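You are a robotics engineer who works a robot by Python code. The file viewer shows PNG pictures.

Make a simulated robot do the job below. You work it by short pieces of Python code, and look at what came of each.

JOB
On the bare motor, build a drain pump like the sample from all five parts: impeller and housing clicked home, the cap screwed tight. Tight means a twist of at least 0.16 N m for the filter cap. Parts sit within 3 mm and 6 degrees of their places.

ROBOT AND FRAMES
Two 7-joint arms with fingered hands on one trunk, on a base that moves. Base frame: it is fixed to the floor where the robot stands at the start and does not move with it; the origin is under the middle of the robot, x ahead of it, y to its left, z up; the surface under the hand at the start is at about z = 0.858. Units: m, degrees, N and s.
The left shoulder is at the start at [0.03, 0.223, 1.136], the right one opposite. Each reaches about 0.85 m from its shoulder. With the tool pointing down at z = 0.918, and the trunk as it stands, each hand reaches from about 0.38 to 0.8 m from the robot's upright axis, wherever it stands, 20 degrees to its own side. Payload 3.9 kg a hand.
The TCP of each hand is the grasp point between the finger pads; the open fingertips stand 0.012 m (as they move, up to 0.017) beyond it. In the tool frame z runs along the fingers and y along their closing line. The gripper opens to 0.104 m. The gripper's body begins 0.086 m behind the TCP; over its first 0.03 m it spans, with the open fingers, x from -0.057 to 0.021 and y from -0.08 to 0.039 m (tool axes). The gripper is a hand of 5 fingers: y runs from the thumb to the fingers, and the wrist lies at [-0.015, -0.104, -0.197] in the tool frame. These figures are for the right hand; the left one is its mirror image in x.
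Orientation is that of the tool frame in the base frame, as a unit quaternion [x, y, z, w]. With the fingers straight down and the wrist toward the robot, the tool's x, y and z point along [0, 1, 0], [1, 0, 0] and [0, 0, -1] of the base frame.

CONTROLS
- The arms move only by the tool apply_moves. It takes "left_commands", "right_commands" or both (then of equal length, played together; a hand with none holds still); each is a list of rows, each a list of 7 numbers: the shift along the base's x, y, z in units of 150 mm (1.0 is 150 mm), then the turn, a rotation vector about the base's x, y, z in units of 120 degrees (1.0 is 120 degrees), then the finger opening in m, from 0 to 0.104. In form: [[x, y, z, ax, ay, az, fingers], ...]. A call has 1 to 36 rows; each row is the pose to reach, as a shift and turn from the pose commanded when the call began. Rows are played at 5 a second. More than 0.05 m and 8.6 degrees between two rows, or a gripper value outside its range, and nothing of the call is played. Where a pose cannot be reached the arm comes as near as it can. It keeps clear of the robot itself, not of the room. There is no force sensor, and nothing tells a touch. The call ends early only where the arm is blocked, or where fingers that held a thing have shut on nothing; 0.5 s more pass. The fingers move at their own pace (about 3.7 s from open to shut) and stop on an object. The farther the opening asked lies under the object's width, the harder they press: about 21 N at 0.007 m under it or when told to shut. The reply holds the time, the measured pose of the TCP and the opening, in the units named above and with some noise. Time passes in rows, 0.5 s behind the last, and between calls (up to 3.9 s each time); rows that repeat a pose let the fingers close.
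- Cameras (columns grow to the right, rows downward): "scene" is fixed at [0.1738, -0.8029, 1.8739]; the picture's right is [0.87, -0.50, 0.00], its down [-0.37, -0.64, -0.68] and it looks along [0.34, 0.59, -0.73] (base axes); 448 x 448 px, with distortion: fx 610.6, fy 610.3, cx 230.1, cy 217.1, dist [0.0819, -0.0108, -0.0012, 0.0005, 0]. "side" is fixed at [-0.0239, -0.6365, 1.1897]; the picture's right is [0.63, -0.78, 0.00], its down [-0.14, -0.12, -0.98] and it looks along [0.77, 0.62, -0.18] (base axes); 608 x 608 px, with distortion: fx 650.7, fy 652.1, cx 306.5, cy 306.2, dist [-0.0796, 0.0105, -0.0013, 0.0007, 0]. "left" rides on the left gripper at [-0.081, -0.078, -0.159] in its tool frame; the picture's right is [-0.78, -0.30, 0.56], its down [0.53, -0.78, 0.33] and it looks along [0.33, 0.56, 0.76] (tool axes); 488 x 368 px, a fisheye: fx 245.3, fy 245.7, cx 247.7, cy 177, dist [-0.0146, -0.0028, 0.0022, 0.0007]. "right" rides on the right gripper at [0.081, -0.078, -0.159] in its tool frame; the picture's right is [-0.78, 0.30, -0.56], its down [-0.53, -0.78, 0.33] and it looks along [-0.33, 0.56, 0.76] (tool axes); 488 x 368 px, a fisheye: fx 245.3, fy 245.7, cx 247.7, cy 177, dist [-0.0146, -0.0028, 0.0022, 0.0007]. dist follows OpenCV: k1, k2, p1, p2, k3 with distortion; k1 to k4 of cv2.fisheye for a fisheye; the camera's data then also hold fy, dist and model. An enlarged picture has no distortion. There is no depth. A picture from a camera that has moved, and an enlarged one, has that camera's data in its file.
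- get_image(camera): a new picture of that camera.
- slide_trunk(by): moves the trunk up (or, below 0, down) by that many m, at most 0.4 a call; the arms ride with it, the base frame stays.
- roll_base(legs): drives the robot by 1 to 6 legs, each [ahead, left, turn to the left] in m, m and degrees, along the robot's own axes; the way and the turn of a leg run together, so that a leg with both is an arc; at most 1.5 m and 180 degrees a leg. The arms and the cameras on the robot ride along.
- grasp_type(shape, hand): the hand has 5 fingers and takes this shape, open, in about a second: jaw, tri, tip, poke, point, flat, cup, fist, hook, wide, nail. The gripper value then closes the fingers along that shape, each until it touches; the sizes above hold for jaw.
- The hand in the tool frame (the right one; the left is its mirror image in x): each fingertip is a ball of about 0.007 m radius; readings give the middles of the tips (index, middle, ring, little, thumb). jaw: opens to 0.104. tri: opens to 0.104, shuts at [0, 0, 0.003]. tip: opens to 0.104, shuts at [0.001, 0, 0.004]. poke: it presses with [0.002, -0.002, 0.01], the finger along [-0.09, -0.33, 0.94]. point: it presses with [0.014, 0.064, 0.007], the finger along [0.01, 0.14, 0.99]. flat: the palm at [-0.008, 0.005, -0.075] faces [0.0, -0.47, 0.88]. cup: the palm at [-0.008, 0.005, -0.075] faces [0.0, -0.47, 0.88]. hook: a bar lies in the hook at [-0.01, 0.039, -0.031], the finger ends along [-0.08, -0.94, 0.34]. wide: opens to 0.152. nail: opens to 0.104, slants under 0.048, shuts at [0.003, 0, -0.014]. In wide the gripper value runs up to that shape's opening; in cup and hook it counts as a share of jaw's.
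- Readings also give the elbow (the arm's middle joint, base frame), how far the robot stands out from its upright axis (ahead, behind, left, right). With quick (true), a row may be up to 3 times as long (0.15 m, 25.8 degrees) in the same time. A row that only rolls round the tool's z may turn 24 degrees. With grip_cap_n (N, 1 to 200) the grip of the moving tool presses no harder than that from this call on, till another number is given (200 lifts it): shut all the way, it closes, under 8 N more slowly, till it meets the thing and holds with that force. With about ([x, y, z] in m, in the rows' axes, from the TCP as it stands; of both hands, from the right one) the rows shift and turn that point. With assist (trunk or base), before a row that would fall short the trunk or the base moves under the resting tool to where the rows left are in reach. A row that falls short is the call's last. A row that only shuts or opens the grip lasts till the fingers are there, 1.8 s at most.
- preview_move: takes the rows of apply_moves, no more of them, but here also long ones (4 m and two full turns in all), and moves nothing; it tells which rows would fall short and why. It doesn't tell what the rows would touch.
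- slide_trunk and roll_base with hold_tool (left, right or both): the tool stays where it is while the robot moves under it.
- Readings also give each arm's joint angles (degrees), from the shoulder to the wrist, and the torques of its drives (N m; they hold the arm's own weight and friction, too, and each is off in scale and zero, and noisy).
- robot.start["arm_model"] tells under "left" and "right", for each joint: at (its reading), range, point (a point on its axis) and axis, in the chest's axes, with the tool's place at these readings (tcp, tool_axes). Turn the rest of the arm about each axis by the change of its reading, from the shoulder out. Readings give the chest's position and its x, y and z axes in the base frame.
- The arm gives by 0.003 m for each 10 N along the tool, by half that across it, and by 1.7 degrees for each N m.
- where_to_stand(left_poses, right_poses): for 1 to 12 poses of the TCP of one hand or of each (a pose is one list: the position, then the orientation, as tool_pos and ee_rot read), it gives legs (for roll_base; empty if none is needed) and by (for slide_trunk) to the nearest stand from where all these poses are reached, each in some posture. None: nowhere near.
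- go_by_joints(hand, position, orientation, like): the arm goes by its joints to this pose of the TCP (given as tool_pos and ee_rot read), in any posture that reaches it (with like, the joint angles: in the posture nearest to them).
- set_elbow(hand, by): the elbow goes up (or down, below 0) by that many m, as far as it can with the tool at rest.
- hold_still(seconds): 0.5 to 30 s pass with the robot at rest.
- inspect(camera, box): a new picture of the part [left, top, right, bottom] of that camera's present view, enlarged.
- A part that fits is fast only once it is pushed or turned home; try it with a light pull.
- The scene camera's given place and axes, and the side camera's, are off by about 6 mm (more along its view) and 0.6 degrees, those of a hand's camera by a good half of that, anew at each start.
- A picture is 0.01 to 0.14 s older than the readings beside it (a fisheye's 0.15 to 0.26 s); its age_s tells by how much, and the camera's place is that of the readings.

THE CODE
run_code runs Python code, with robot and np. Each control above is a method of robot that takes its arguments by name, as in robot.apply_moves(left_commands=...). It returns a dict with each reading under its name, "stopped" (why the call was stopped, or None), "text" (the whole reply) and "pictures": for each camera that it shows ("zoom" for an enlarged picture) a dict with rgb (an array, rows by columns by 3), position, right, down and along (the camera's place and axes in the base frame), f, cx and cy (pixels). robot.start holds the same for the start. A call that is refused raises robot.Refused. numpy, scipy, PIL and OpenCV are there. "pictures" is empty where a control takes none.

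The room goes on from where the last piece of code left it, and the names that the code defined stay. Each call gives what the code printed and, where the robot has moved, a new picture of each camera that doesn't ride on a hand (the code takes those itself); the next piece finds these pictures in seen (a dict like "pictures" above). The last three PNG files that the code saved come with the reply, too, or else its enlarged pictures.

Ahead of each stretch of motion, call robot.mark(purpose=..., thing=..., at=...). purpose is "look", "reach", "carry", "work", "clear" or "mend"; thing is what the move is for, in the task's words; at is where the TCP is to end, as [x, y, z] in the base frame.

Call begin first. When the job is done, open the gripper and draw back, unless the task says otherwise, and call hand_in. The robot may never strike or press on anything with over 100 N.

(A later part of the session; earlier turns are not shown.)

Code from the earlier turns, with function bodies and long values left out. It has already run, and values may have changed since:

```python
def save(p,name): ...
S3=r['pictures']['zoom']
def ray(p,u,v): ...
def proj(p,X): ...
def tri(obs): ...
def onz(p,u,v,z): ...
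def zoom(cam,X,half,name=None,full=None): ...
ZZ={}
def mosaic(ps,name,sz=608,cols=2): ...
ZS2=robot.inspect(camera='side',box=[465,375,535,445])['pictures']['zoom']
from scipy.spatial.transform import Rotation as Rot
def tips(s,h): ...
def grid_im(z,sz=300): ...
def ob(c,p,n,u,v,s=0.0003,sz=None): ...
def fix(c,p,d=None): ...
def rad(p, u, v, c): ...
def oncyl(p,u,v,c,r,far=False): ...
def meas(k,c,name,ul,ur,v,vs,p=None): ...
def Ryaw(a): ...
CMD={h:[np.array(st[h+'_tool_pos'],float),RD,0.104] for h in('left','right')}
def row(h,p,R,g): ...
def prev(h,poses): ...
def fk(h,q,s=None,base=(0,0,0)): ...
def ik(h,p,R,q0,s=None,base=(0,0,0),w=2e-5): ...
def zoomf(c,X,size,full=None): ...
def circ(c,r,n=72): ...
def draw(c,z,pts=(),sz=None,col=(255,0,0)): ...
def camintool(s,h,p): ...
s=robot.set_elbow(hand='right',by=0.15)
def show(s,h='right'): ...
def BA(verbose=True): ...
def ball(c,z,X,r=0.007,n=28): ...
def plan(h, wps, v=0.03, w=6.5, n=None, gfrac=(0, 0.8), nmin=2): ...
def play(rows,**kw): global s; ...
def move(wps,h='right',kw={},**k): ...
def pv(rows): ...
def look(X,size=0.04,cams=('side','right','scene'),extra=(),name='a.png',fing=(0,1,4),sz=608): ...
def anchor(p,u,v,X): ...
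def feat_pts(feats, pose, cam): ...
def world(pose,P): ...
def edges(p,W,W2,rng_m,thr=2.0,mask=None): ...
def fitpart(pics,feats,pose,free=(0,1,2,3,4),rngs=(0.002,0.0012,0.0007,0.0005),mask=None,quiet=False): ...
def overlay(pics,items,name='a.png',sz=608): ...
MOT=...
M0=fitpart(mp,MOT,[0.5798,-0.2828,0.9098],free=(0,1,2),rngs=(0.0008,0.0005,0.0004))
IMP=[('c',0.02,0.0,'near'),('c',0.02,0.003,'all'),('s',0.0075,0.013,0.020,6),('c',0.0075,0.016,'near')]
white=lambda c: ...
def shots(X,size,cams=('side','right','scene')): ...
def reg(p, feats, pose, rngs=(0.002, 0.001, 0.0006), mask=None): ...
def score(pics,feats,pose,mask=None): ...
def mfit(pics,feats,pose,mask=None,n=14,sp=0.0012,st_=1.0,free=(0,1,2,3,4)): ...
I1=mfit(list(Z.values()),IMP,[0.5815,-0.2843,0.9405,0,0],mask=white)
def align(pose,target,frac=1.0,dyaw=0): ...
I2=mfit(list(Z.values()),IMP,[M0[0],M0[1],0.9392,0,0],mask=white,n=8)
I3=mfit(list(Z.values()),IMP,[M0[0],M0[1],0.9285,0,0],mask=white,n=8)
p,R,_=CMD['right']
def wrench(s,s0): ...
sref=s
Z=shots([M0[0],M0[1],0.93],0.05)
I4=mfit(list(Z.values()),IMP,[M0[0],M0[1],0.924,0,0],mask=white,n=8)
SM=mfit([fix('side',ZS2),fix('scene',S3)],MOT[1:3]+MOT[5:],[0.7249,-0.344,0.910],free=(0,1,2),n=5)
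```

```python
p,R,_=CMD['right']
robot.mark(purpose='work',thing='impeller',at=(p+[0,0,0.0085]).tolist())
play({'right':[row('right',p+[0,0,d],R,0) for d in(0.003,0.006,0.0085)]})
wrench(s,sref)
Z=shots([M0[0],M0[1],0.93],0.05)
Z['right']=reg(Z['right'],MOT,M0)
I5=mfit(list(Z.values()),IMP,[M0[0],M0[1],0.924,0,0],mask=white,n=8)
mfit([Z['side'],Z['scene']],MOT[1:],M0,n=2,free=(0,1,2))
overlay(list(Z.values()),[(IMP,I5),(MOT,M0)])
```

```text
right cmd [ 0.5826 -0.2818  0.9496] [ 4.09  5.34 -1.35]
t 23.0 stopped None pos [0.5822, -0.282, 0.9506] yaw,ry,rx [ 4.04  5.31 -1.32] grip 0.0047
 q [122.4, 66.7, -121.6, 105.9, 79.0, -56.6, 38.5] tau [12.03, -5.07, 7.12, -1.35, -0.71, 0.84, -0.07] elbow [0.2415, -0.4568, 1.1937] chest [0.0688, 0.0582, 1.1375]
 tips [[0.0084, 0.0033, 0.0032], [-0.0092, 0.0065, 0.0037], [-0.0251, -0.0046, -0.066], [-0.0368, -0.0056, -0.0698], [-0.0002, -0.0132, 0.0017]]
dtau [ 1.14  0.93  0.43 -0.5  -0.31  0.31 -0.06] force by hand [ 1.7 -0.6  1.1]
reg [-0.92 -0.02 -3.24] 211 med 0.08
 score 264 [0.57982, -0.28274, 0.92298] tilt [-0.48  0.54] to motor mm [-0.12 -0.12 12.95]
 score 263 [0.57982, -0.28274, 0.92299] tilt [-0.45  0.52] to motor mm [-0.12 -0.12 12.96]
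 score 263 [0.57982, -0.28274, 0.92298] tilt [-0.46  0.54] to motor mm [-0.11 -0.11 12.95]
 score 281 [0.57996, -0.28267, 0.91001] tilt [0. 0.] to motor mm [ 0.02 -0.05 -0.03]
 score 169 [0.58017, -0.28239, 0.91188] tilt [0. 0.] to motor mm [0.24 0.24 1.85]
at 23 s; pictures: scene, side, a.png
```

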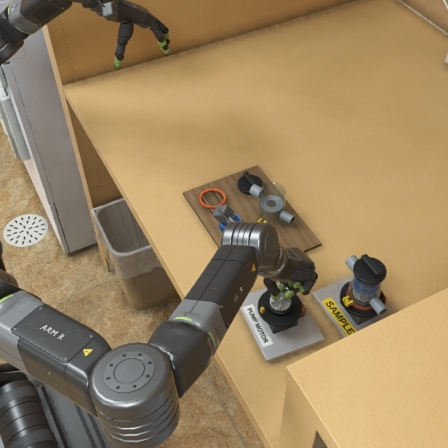

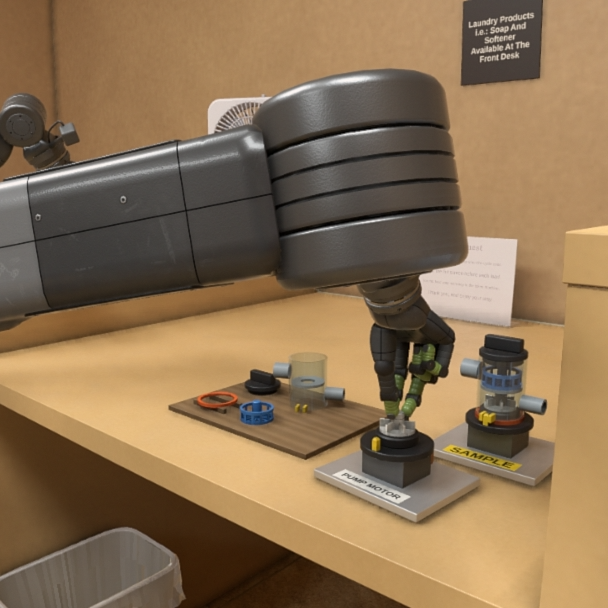

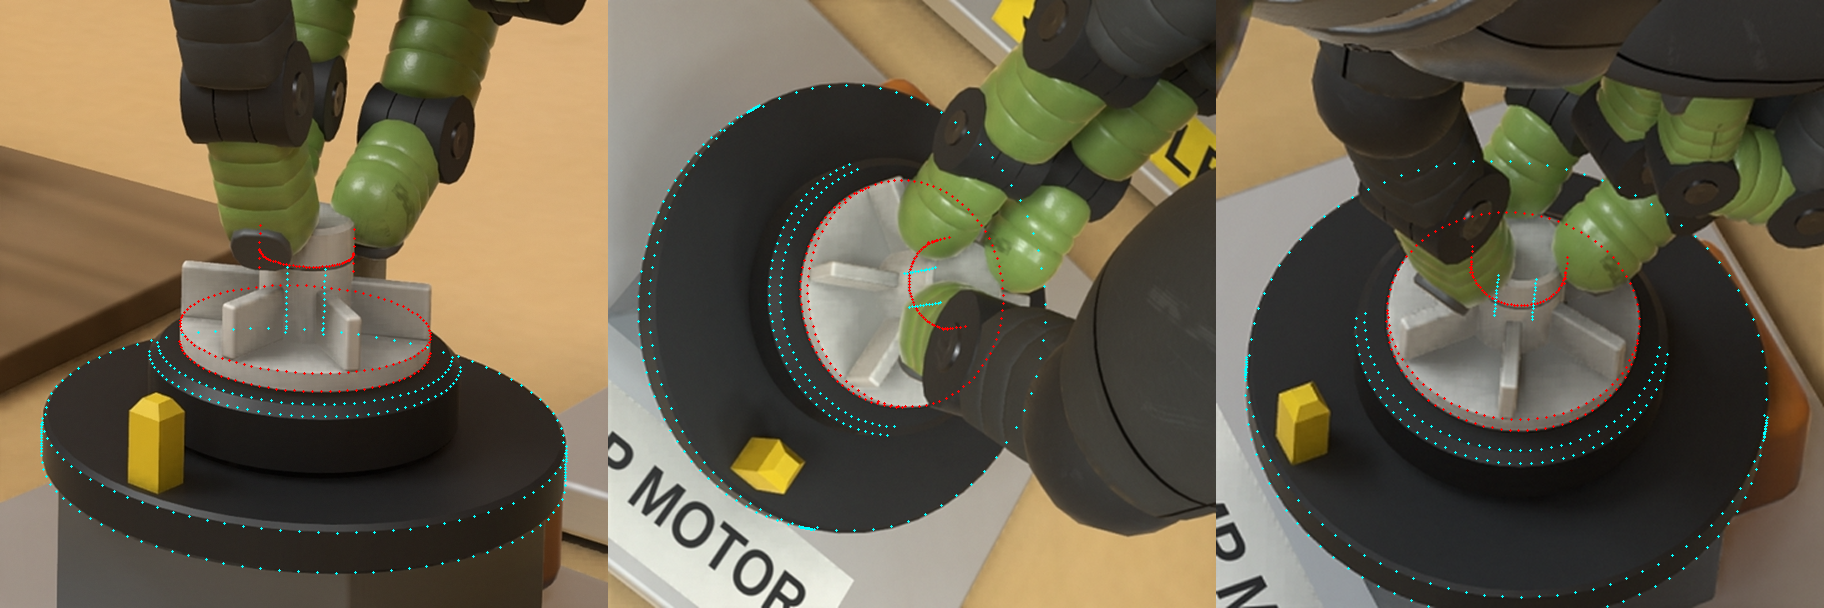

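```python
p,R,_=CMD['right']
robot.mark(purpose='work',thing='impeller',at=(p+[0,0,0.002]).tolist())
play({'right':[row('right',p+[0,0,d],R,0) for d in(0.001,0.002)]})
wrench(s,sref)
Z=shots([M0[0],M0[1],0.93],0.05)
Z['right']=reg(Z['right'],MOT,M0)
I5=mfit(list(Z.values()),IMP,[M0[0],M0[1],0.924,0,0],mask=white,n=6)
overlay(list(Z.values()),[(IMP,I5),(MOT,M0)])
RING=[('c',0.030,0.0,'near'),('c',0.030,0.0045,'all'),('c',0.0253,0.0045,'all'),('c',0.0253,0.0,'far')]
orange=lambda c:(c[:,0]>1.9*c[:,1])&(c[:,0]>70)
rp=[fix(c,ZZ[c,'ring']) for c in('side','scene')]
RG0=mfit(rp,RING,[0.6219,0.0561,0.8743],mask=orange,n=4)
overlay(rp,[(RING,RG0)],'b.png')
lp=fix('left',ZZ['left','ring'])
print([onz(lp,u,v-488,0.874)-RG0[:3] for u,v in [(81,695),(91,721),(370,564),(380,588),(137,845),(147,868),(443,713),(454,736)]])
```

```text
right cmd [ 0.5826 -0.2818  0.9516] [ 4.09  5.34 -1.35]
t 23.9 stopped None pos [0.5828, -0.2834, 0.9521] yaw,ry,rx [ 3.96  5.14 -1.48] grip 0.0036
 q [122.7, 66.8, -121.4, 105.7, 79.1, -56.8, 38.3] tau [11.2, -6.04, 7.05, 0.94, 0.57, 1.11, 0.1] elbow [0.2424, -0.4577, 1.1975] chest [0.0698, 0.0577, 1.1374]
 tips [[0.0084, 0.0022, 0.0024], [-0.0093, 0.0043, 0.0027], [-0.0253, -0.0045, -0.0644], [-0.0365, -0.0053, -0.069], [-0.0003, -0.0072, 0.0013]]
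dtau [ 0.31 -0.04  0.36  1.79  0.97  0.58  0.11] force by hand [-1.7  4.8  0.6]
reg [-1.12 -0.44 -6.81] 129 med 0.12
 score 248 [0.57977, -0.28291, 0.92333] tilt [-0.19 -0.38] to motor mm [-0.16 -0.28 13.3 ]
 score 247 [0.57976, -0.2829, 0.92326] tilt [-0.29 -0.1 ] to motor mm [-0.17 -0.27 13.23]
 score 246 [0.57977, -0.2829, 0.92326] tilt [-0.27 -0.1 ] to motor mm [-0.17 -0.27 13.22]
 score 307 [0.62175, 0.05584, 0.87449] tilt [-0.05 -0.04] to motor mm [ 41.82 338.46 -35.54]
 score 306 [0.62175, 0.05584, 0.87449] tilt [-0.06 -0.04] to motor mm [ 41.82 338.47 -35.54]
 score 191 [0.62438, 0.06083, 0.86868] tilt [ 0.31 -0.33] to motor mm [ 44.45 343.45 -41.35]
[array([ 0.0219,  0.0331, -0.0005]), array([ 0.016 ,  0.0333, -0.0005]), array([ 0.0183, -0.0359, -0.0005]), array([ 0.0131, -0.0353, -0.0005]), array([-0.0108,  0.0348, -0.0005]), array([-0.0157,  0.0347, -0.0005]), array([-0.0134, -0.0344, -0.0005]), array([-0.0181, -0.0342, -0.0005])]
at 24 s; pictures: scene, side, a.png, b.png
```

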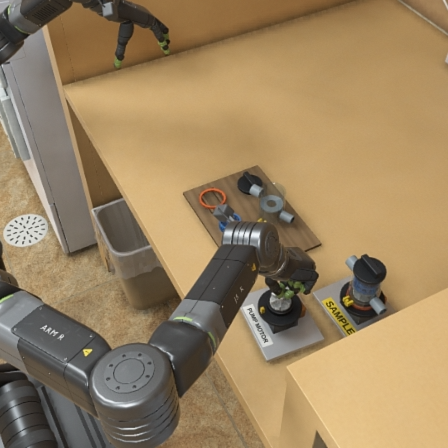

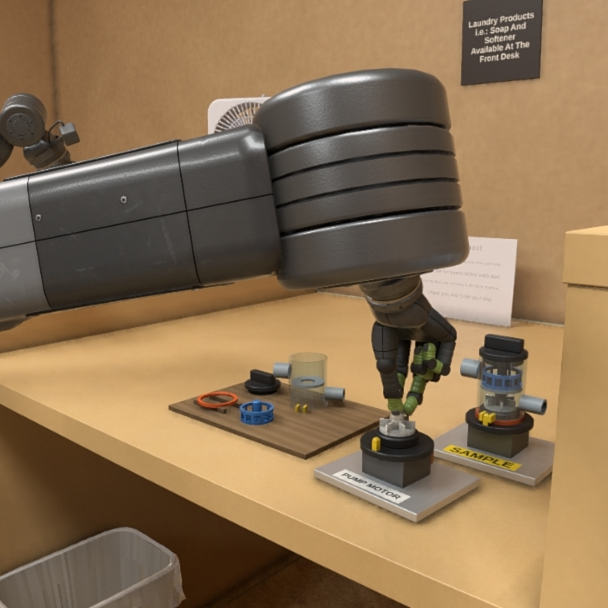

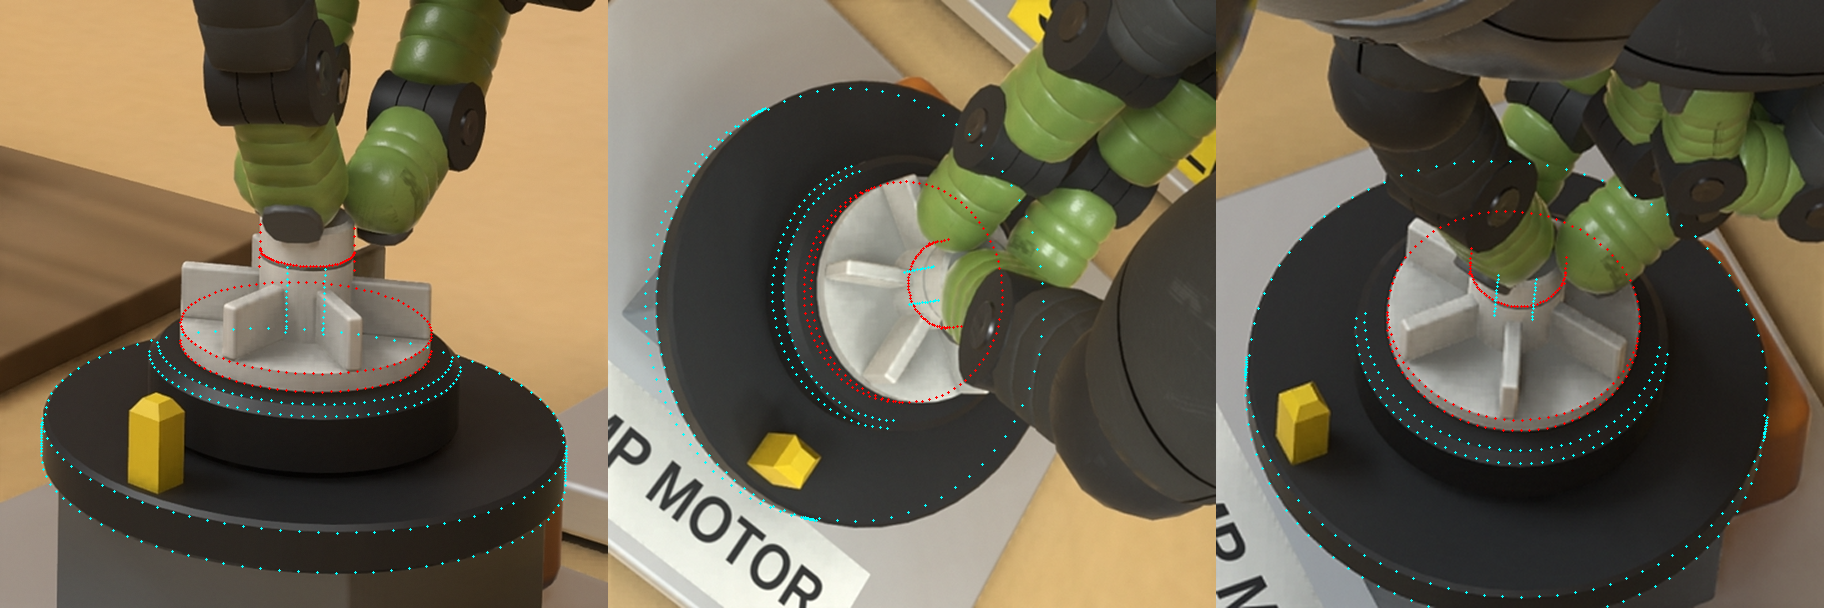

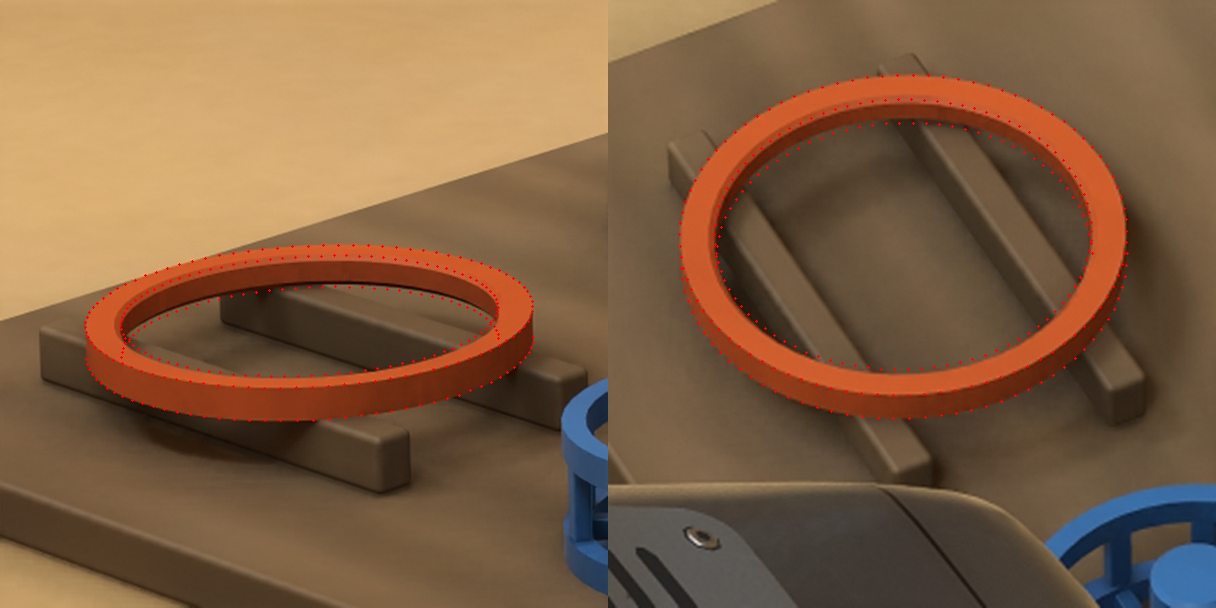

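```python
p,R,_=CMD['right']
gp=np.array([RG0[0]+0.0015,RG0[1],0.8835])
rows={'right':plan('right',[(p+[0.001,0.008,0.028],R,0.076),([0.60,-0.12,0.985],2,None),([0.619,0.035,0.962],0,None),(gp+[0,0,0.035],0,None),(gp,0,None)],v=0.032)}
if pv(rows):
    robot.mark(purpose='reach',thing='seal ring',at=gp.tolist())
    play(rows)
Zr=look(RG0[:3]+[0,0,0.01],0.06)
```

```text
['every row is in reach']
right cmd [0.6233 0.0558 0.8835] [0. 0. 0.]
t 28.2 stopped None pos [0.6235, 0.0581, 0.8823] yaw,ry,rx [ 0.16  0.   -0.  ] grip 0.0786
 q [107.7, 13.2, -117.5, 93.9, 61.2, -61.5, 93.9] tau [16.3, -0.36, 5.4, -1.5, -0.79, -0.14, -0.03] elbow [0.4207, -0.2216, 1.2036] chest [0.07, 0.0594, 1.1384]
 tips [[0.0099, 0.0452, 0.0042], [-0.0092, 0.045, 0.0044], [-0.025, -0.0067, -0.056], [-0.0361, -0.0076, -0.0615], [0.0005, -0.0466, 0.0032]]
at 28 s; pictures: scene, side, a.png
```

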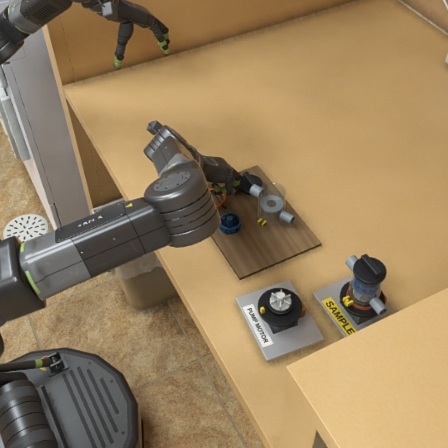

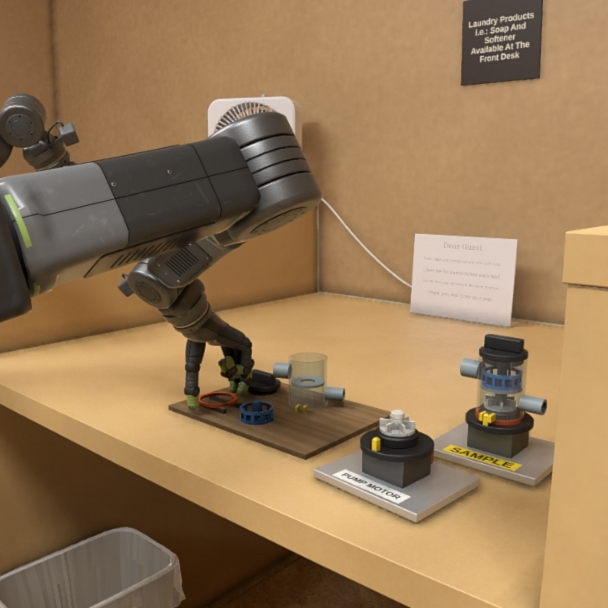

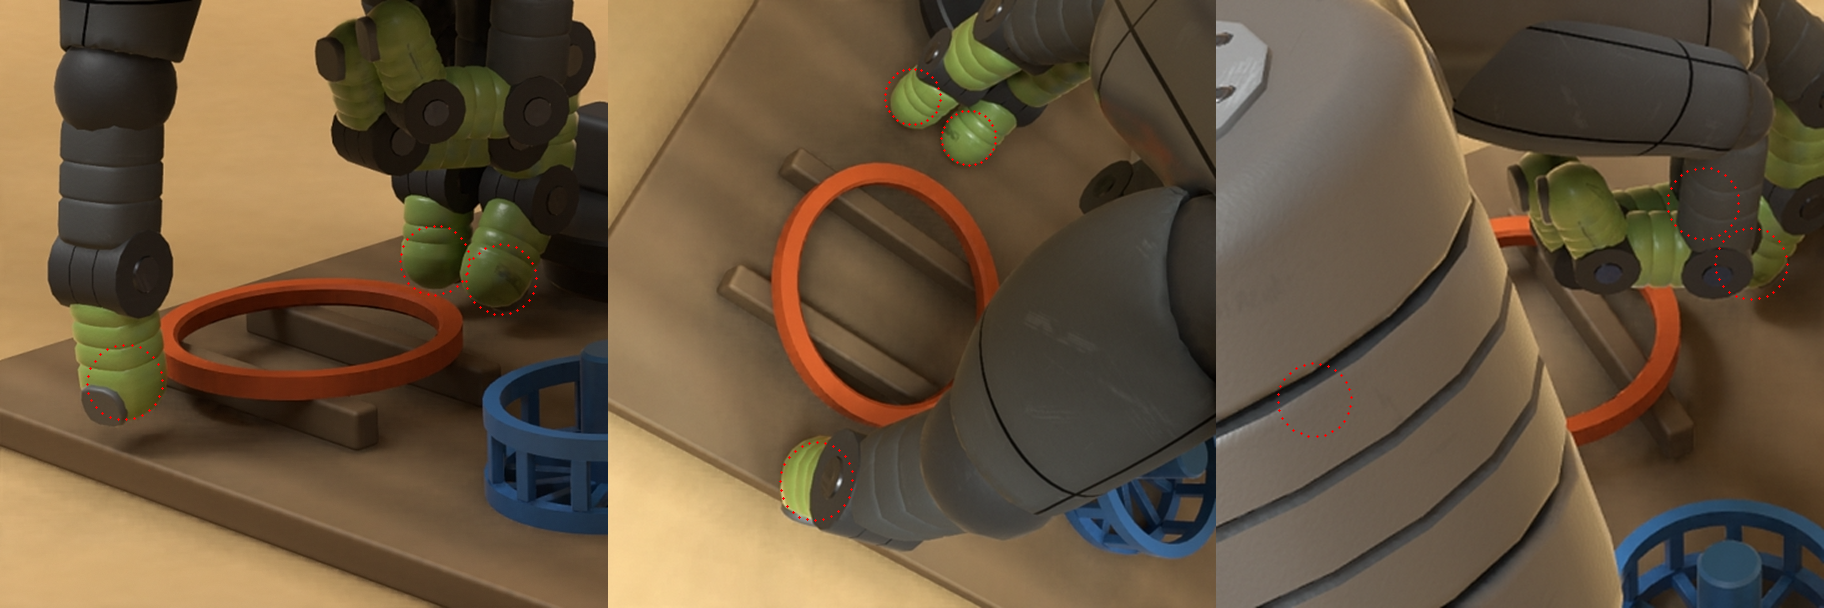

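```python
sd=fix('side',Zr['side']); rt=reg(fix('right',Zr['right']),RING,RG0,mask=orange); k=488/608
print(tri([(sd,435,256),(rt,(917-608)*k,101*k)]),tri([(sd,497,274),(rt,(968-608)*k,138*k)]),tri([(sd,119,379),(rt,(821-608)*k,481*k)]))
print(tips(s,'right')[[0,1,4]])
Z=shots([M0[0],M0[1],0.93],0.05,('side','scene'))
I6=mfit(list(Z.values()),IMP,[M0[0],M0[1],0.923,0,0],mask=white,n=4)
overlay(list(Z.values()),[(IMP,I6)])
```

```text
reg [-1.21  0.43 -3.1 ] 207 med 0.12
(array([0.669 , 0.0684, 0.879 ]), [np.float64(0.0), np.float64(0.0)]) (array([0.669 , 0.0508, 0.8787]), [np.float64(0.0), np.float64(0.0)]) (array([0.5767, 0.0594, 0.8798]), [np.float64(0.4), np.float64(0.4)])
[[0.6687 0.0681 0.8781]
 [0.6685 0.049  0.8779]
 [0.5769 0.0585 0.8791]]
 score 279 [0.57982, -0.28283, 0.9232] tilt [-0.16 -0.02] to motor mm [-0.12 -0.2  13.17]
 score 278 [0.57981, -0.28283, 0.92321] tilt [-0.17 -0.04] to motor mm [-0.12 -0.21 13.18]
 score 277 [0.57981, -0.28282, 0.92319] tilt [-0.17  0.02] to motor mm [-0.12 -0.2  13.16]
at 28 s; pictures: a.png
```

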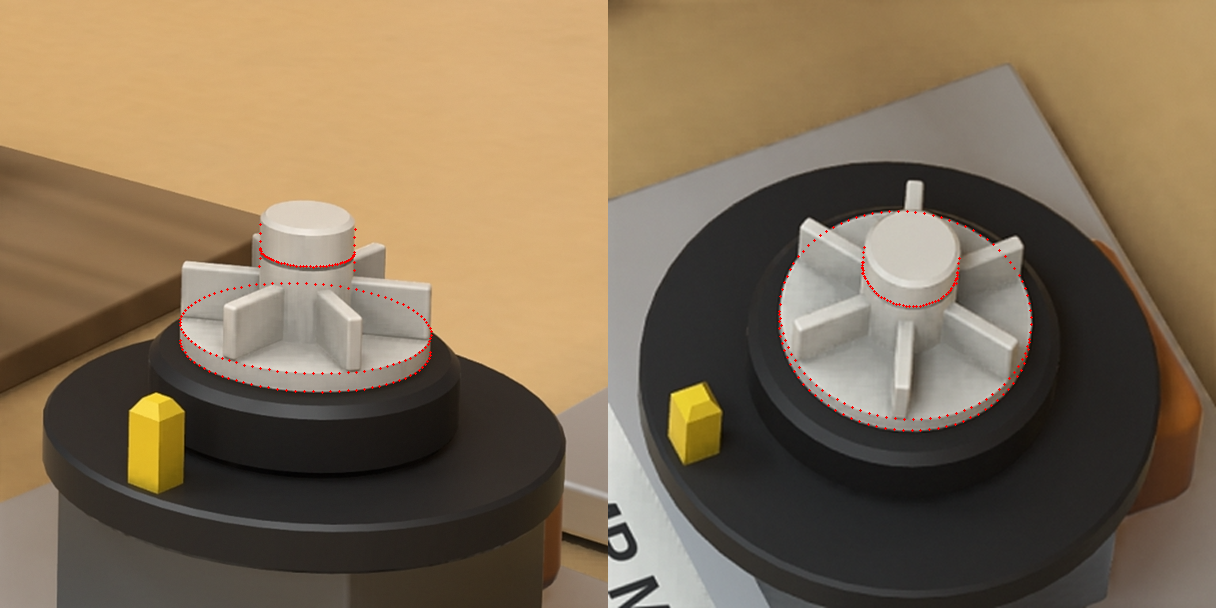

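```python
gp=CMD['right'][0]+[0,-0.0033,-0.0029]
robot.mark(purpose='reach',thing='seal ring',at=gp.tolist())
r1=row('right',gp,Ryaw(0),0.070)
play({'right':[r1,r1[:6]+[0.0],r1[:6]+[0.0]]},grip_cap_n=8)
Z=shots(RG0[:3]+[0,0,0.005],0.055,('side','right'))
RG1=mfit(list(Z.values()),RING,RG0,mask=orange,n=8)
overlay(list(Z.values()),[(RING,RG1)])
```

```text
right cmd [0.6233 0.0525 0.8806] [ 0.  0. -0.]
t 30.3 stopped None pos [0.6231, 0.0533, 0.8791] yaw,ry,rx [ 0.16 -0.08 -0.08] grip 0.0527
 q [107.4, 13.7, -117.7, 94.2, 60.7, -61.2, 93.9] tau [16.53, 0.09, 5.75, -1.47, -0.74, -0.04, -0.05] elbow [0.4245, -0.2248, 1.2014] chest [0.07, 0.0593, 1.1383]
 tips [[0.0092, 0.0311, 0.0042], [-0.0095, 0.0306, 0.0029], [-0.0238, -0.0067, -0.0607], [-0.0357, -0.008, -0.0672], [-0.0002, -0.0371, 0.0027]]
 score 227 [0.62157, 0.05607, 0.87472] tilt [-0.72  0.24] to motor mm [ 41.63 338.7  -35.32]
 score 227 [0.62157, 0.05608, 0.87471] tilt [-0.71  0.26] to motor mm [ 41.63 338.71 -35.33]
 score 226 [0.62156, 0.05608, 0.87471] tilt [-0.69  0.27] to motor mm [ 41.63 338.71 -35.33]
at 30 s; pictures: scene, side, a.png
```

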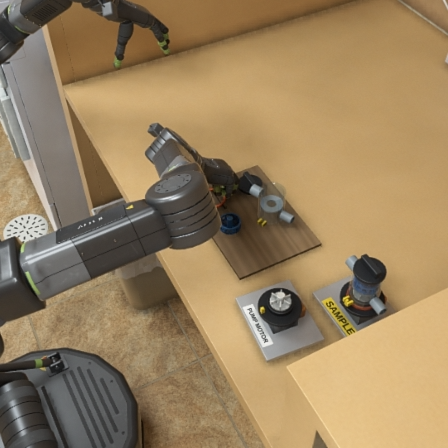

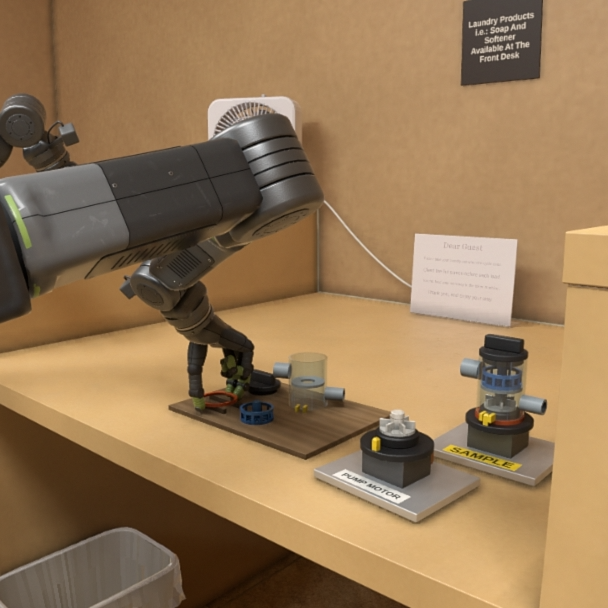

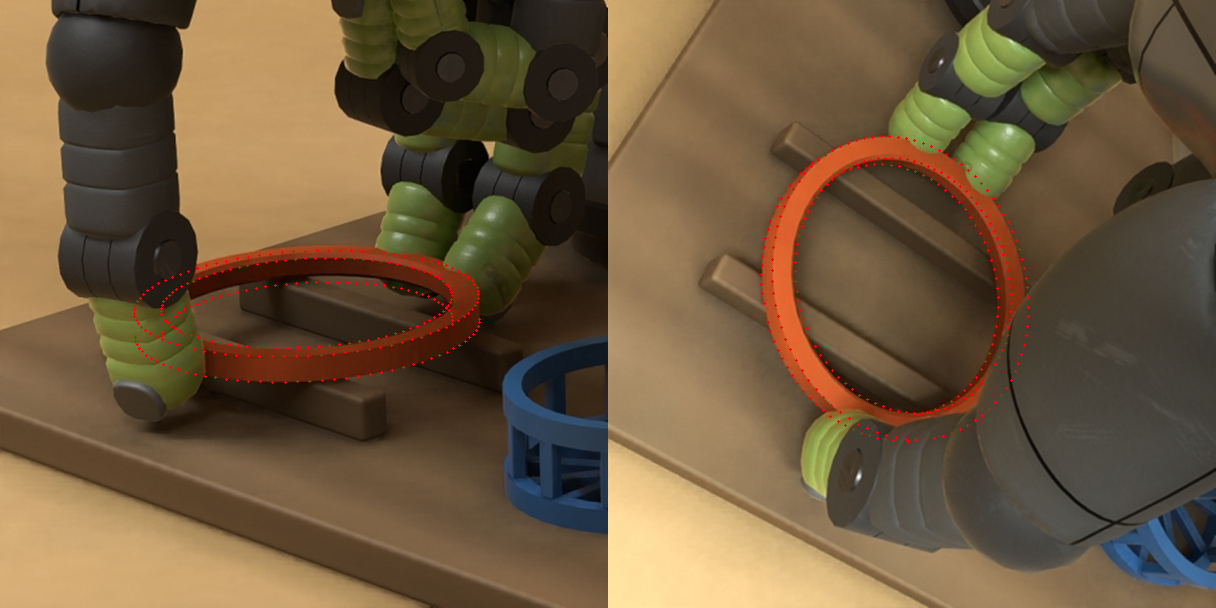

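```python
p0=CMD['right'][0]
tg=np.array([M0[0],M0[1],0.941+0.0059])+Ryaw(24).apply([0,0.0015,0])
rows={'right':plan('right',[(p0+[0,-0.002,0.035],0,None),([0.612,-0.04,0.965],7,None),([0.59,-0.22,0.982],20,None),(tg+[0,0.004,0.024],24,None),(tg,24,None)],v=0.028)}
if pv(rows):
    robot.mark(purpose='carry',thing='seal ring',at=[tg[0],tg[1],0.922])
    play(rows)
Z=shots([M0[0],M0[1],0.93],0.055)
def mreg(p,feats,pose,mask=None):
    best=None; rng=np.random.default_rng(1); import io,contextlib
    d=pose[:3]-p['position']; d=d/np.linalg.norm(d)
    edges(p,pose[None,:3],pose[None,:3]+1e-4,0.001)
    for i in range(8):
        q=dict(p); q['position']=p['position']-0.003*d+rng.normal(0,0.0013,3)*(i>0)
        with contextlib.redirect_stdout(io.StringIO()): q=reg(q,feats,pose,mask=mask)
        sc=score([q],feats,pose,mask)
        if best is None or sc>best[0]: best=(sc,q)
    print('reg score %.0f'%best[0],np.round((best[1]['position']-p['position'])*1000,2)); return best[1]
MOT2=MOT[1:]
Z['right']=mreg(Z['right'],MOT2,M0)
RG2=mfit(list(Z.values()),RING,[M0[0],M0[1],0.941],mask=orange,n=12,sp=0.002,st_=2)
overlay(list(Z.values()),[(RING,RG2),(MOT2,M0)])
```

```text
['every row is in reach']
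right cmd [ 0.5813 -0.282   0.9469] [24.  0. -0.]
t 35.4 stopped None pos [0.5815, -0.2821, 0.9471] yaw,ry,rx [23.92  0.1   0.06] grip 0.0514
 q [120.9, 71.7, -121.2, 103.8, 91.9, -45.9, 7.9] tau [10.49, -5.75, 6.84, -0.49, -0.06, 0.68, -0.03] elbow [0.2215, -0.4656, 1.1833] chest [0.0684, 0.0598, 1.1384]
 tips [[0.0094, 0.0317, 0.0039], [-0.0089, 0.0297, 0.0041], [-0.0252, -0.0038, -0.0662], [-0.0373, -0.0069, -0.0714], [-0.0002, -0.0371, 0.0027]]
reg score 152 [-1.39  1.68  1.79]
 score 324 [0.57829, -0.27927, 0.94141] tilt [-1.81 -0.21] to motor mm [-1.64  3.36 31.38]
 score 223 [0.57815, -0.27914, 0.93964] tilt [0.09 2.85] to motor mm [-1.78  3.49 29.61]
 score 176 [0.57811, -0.27918, 0.9435] tilt [2.58 2.62] to motor mm [-1.82  3.45 33.47]
at 35 s; pictures: scene, side, a.png
```

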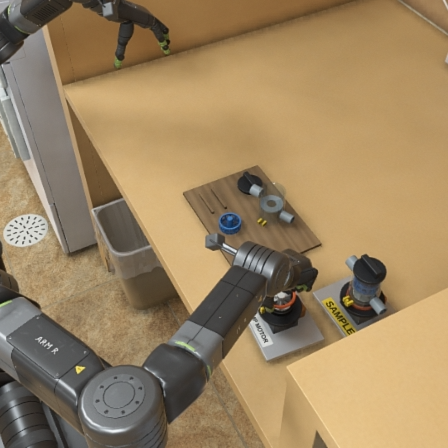

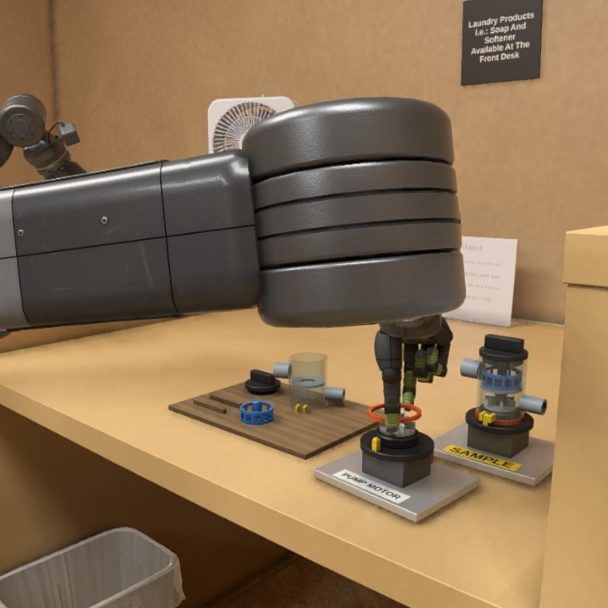

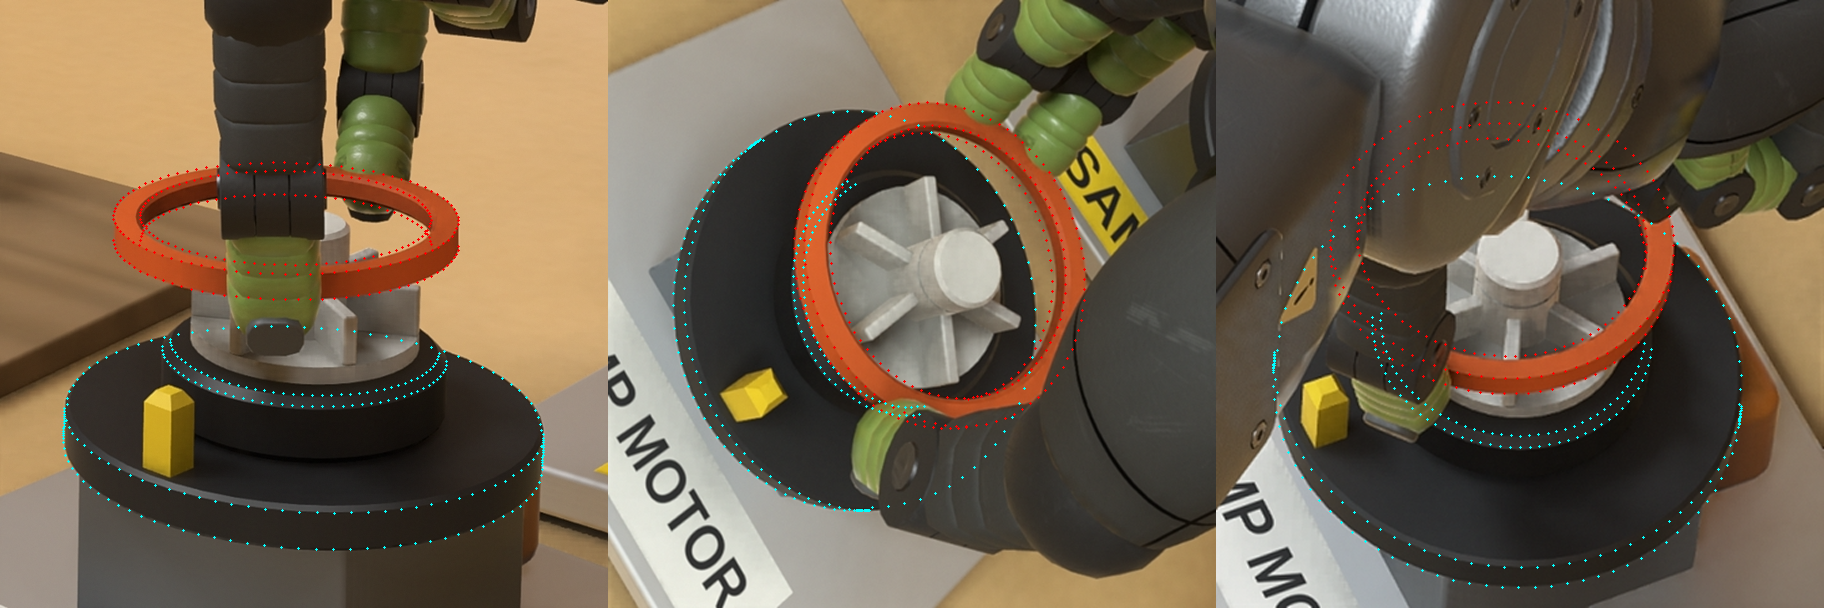

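```python
p,R=align(RG2,[M0[0],M0[1],0.9245])
robot.mark(purpose='carry',thing='seal ring',at=(p-[0,0,0.008]).tolist())
move([(p+[0,0,0.012],R,None),(p,R,None)],n=5,w=30)
MOT3=MOT2+[('c',0.02,0.0131,'near'),('c',0.0075,0.0291,'near'),('c',0.02,0.0161,'all')]
Z=shots([M0[0],M0[1],0.925],0.055)
Z['right']=mreg(Z['right'],MOT3,M0)
RG3=mfit(list(Z.values()),RING,[M0[0],M0[1],0.9245],mask=orange,n=6)
overlay(list(Z.values()),[(RING,RG3),(MOT3,M0)])
```

```text
right cmd [ 0.583  -0.2855  0.9299] [24.    0.21  1.81]
t 36.8 stopped None pos [0.5831, -0.2865, 0.9295] yaw,ry,rx [23.83  0.11  1.71] grip 0.0514
 q [118.0, 72.0, -121.2, 102.3, 93.6, -42.9, 5.5] tau [10.33, -5.19, 6.41, -0.73, -0.01, 0.82, -0.09] elbow [0.22, -0.4683, 1.1776] chest [0.0684, 0.0598, 1.1384]
 tips [[0.0094, 0.0317, 0.0039], [-0.0089, 0.0297, 0.0041], [-0.0252, -0.0038, -0.0662], [-0.0373, -0.0069, -0.0714], [-0.0002, -0.0371, 0.0027]]
reg score 231 [-0.81  1.51  1.6 ]
 score 294 [0.58013, -0.28284, 0.9241] tilt [-0.47  0.3 ] to motor mm [ 0.2  -0.21 14.06]
 score 291 [0.58017, -0.28283, 0.92394] tilt [-0.3   0.52] to motor mm [ 0.23 -0.21 13.9 ]
 score 290 [0.58017, -0.28283, 0.92393] tilt [-0.33  0.53] to motor mm [ 0.24 -0.2  13.9 ]
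at 37 s; pictures: scene, side, a.png
```

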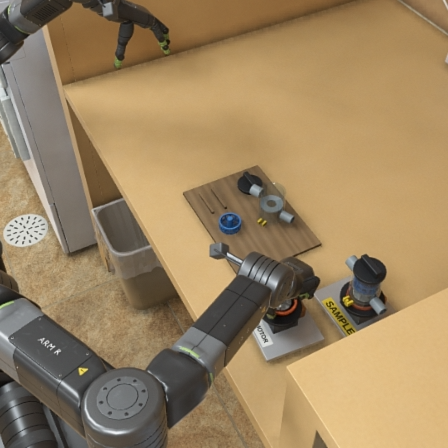

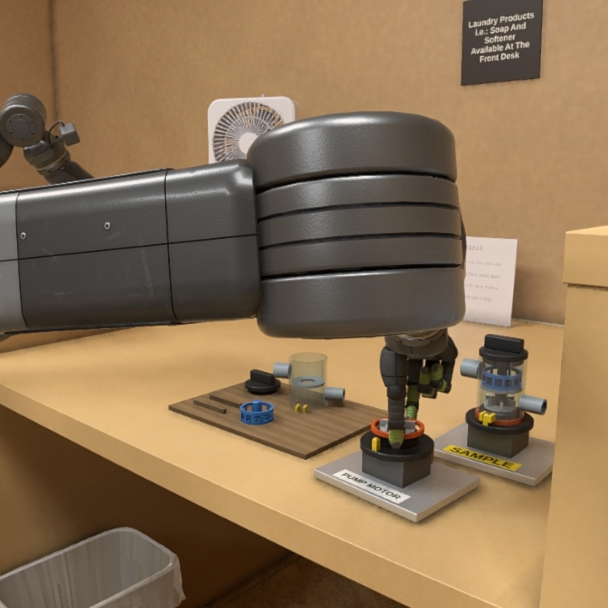

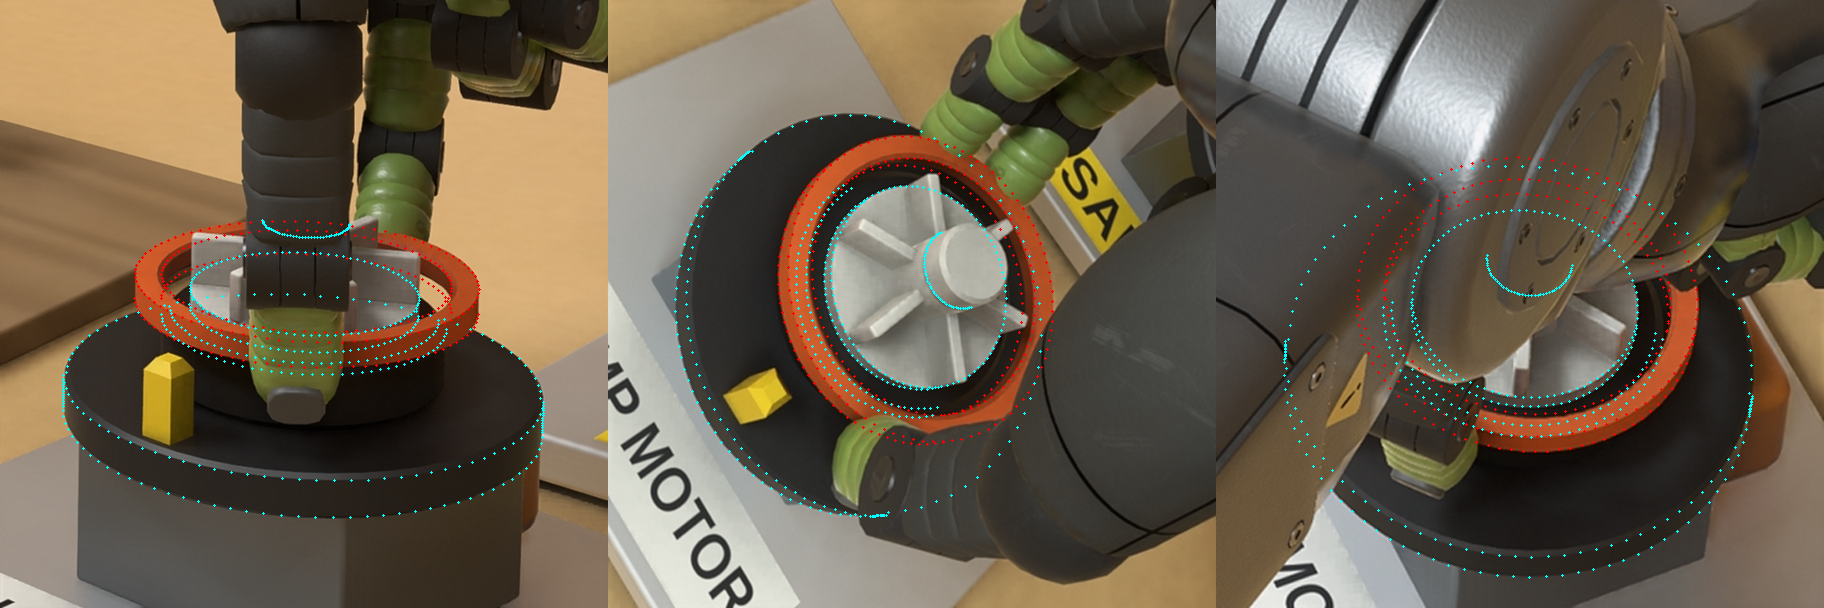

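```python
p,R,_=CMD['right']; p=p+[-0.0002,0.0001,0]
robot.mark(purpose='carry',thing='seal ring',at=(p-[0,0,0.0078]).tolist())
sref=s
play({'right':[row('right',p-[0,0,d],R,0) for d in(0.0015,0.004,0.0063,0.0078)]})
wrench(s,sref)
Z=shots([M0[0],M0[1],0.92],0.055)
Z['right']=mreg(Z['right'],MOT3,M0)
RG4=mfit(list(Z.values()),RING,[M0[0],M0[1],0.9165],mask=orange,n=6)
overlay(list(Z.values()),[(RING,RG4)])
```

```text
right cmd [ 0.5828 -0.2854  0.9221] [24.    0.21  1.81]
t 37.9 stopped None pos [0.5833, -0.2856, 0.9224] yaw,ry,rx [23.83  0.11  1.71] grip 0.051
 q [117.1, 71.8, -121.4, 102.2, 93.1, -42.0, 5.7] tau [10.25, -5.19, 6.47, -0.2, -0.14, 0.85, 0.01] elbow [0.2246, -0.4694, 1.1753] chest [0.0684, 0.0598, 1.1384]
 tips [[0.0088, 0.0309, 0.0035], [-0.0089, 0.0297, 0.0041], [-0.0252, -0.0038, -0.0662], [-0.0373, -0.0069, -0.0714], [-0.0002, -0.0371, 0.0027]]
dtau [-0.08  0.    0.06  0.53 -0.13  0.03  0.1 ] force by hand [ 0.5  0.1 -0.4]
reg score 283 [-1.25  1.37  2.35]
 score 288 [0.58051, -0.2828, 0.91744] tilt [0.68 0.64] to motor mm [ 0.58 -0.18  7.41]
 score 288 [0.58051, -0.2828, 0.91744] tilt [0.69 0.64] to motor mm [ 0.58 -0.18  7.41]
 score 287 [0.58051, -0.2828, 0.91744] tilt [0.69 0.64] to motor mm [ 0.58 -0.18  7.41]
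at 38 s; pictures: scene, side, a.png
```

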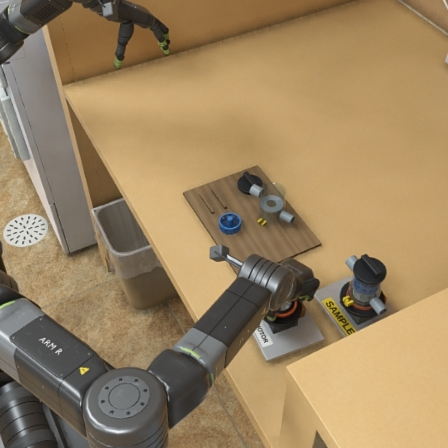

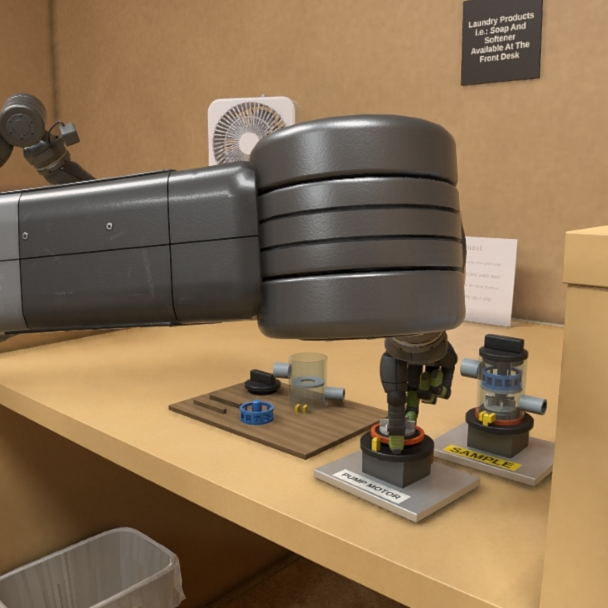

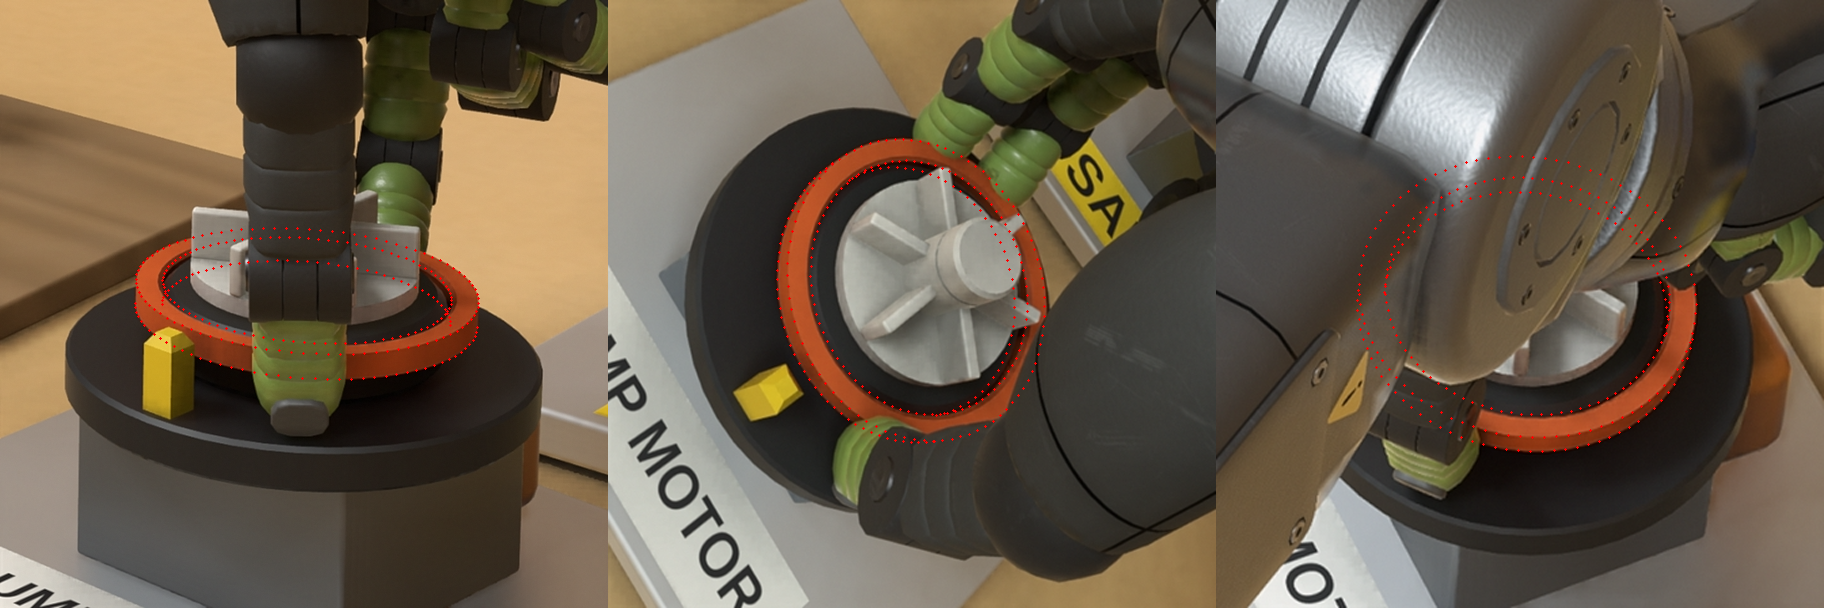

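```python
p,R,_=CMD['right']; p=p+[-0.0004,0.0001,-0.0013]
robot.mark(purpose='carry',thing='seal ring',at=p.tolist())
play({'right':[row('right',p,R,0),row('right',p,R,0.078)]})
Z=shots([M0[0],M0[1],0.92],0.055)
Z['right']=mreg(Z['right'],MOT3,M0)
RG5=mfit(list(Z.values()),RING,[M0[0],M0[1],0.9105],mask=orange,n=6)
overlay(list(Z.values()),[(RING,RG5)])
mfit([fix('side',ZS2)],RING[:1]+[('c',0.03,0.0045,'near')],[SM[0],SM[1],0.9105],free=(2,),n=3,mask=orange)
```

```text
right cmd [ 0.5824 -0.2853  0.9208] [24.    0.21  1.81]
t 39.6 stopped None pos [0.5822, -0.2854, 0.9212] yaw,ry,rx [23.83  0.11  1.71] grip 0.0773
 q [116.9, 71.9, -121.5, 102.5, 92.6, -41.7, 6.1] tau [10.75, -5.05, 6.49, -0.64, -0.05, 0.69, -0.07] elbow [0.2202, -0.4685, 1.1734] chest [0.0684, 0.0598, 1.1384]
 tips [[0.0089, 0.0453, 0.0042], [-0.0088, 0.0467, 0.0034], [-0.0243, -0.0065, -0.057], [-0.0377, -0.0081, -0.0652], [0.0002, -0.0479, 0.0035]]
reg score 256 [-0.46  1.75  2.14]
 score 222 [0.58006, -0.28282, 0.91017] tilt [ 0.11 -0.44] to motor mm [ 0.13 -0.19  0.14]
 score 222 [0.58006, -0.28282, 0.91017] tilt [ 0.11 -0.45] to motor mm [ 0.13 -0.19  0.14]
 score 222 [0.58006, -0.28282, 0.91017] tilt [ 0.11 -0.44] to motor mm [ 0.12 -0.19  0.14]
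 score 55 [0.72623, -0.34389, 0.91061] tilt [0. 0.] to motor mm [146.3  -61.26   0.58]
 score 55 [0.72623, -0.34389, 0.91061] tilt [0. 0.] to motor mm [146.3  -61.26   0.58]
 score 29 [0.72623, -0.34389, 0.90608] tilt [0. 0.] to motor mm [146.3  -61.26  -3.95]
at 40 s; pictures: scene, side, a.png
```

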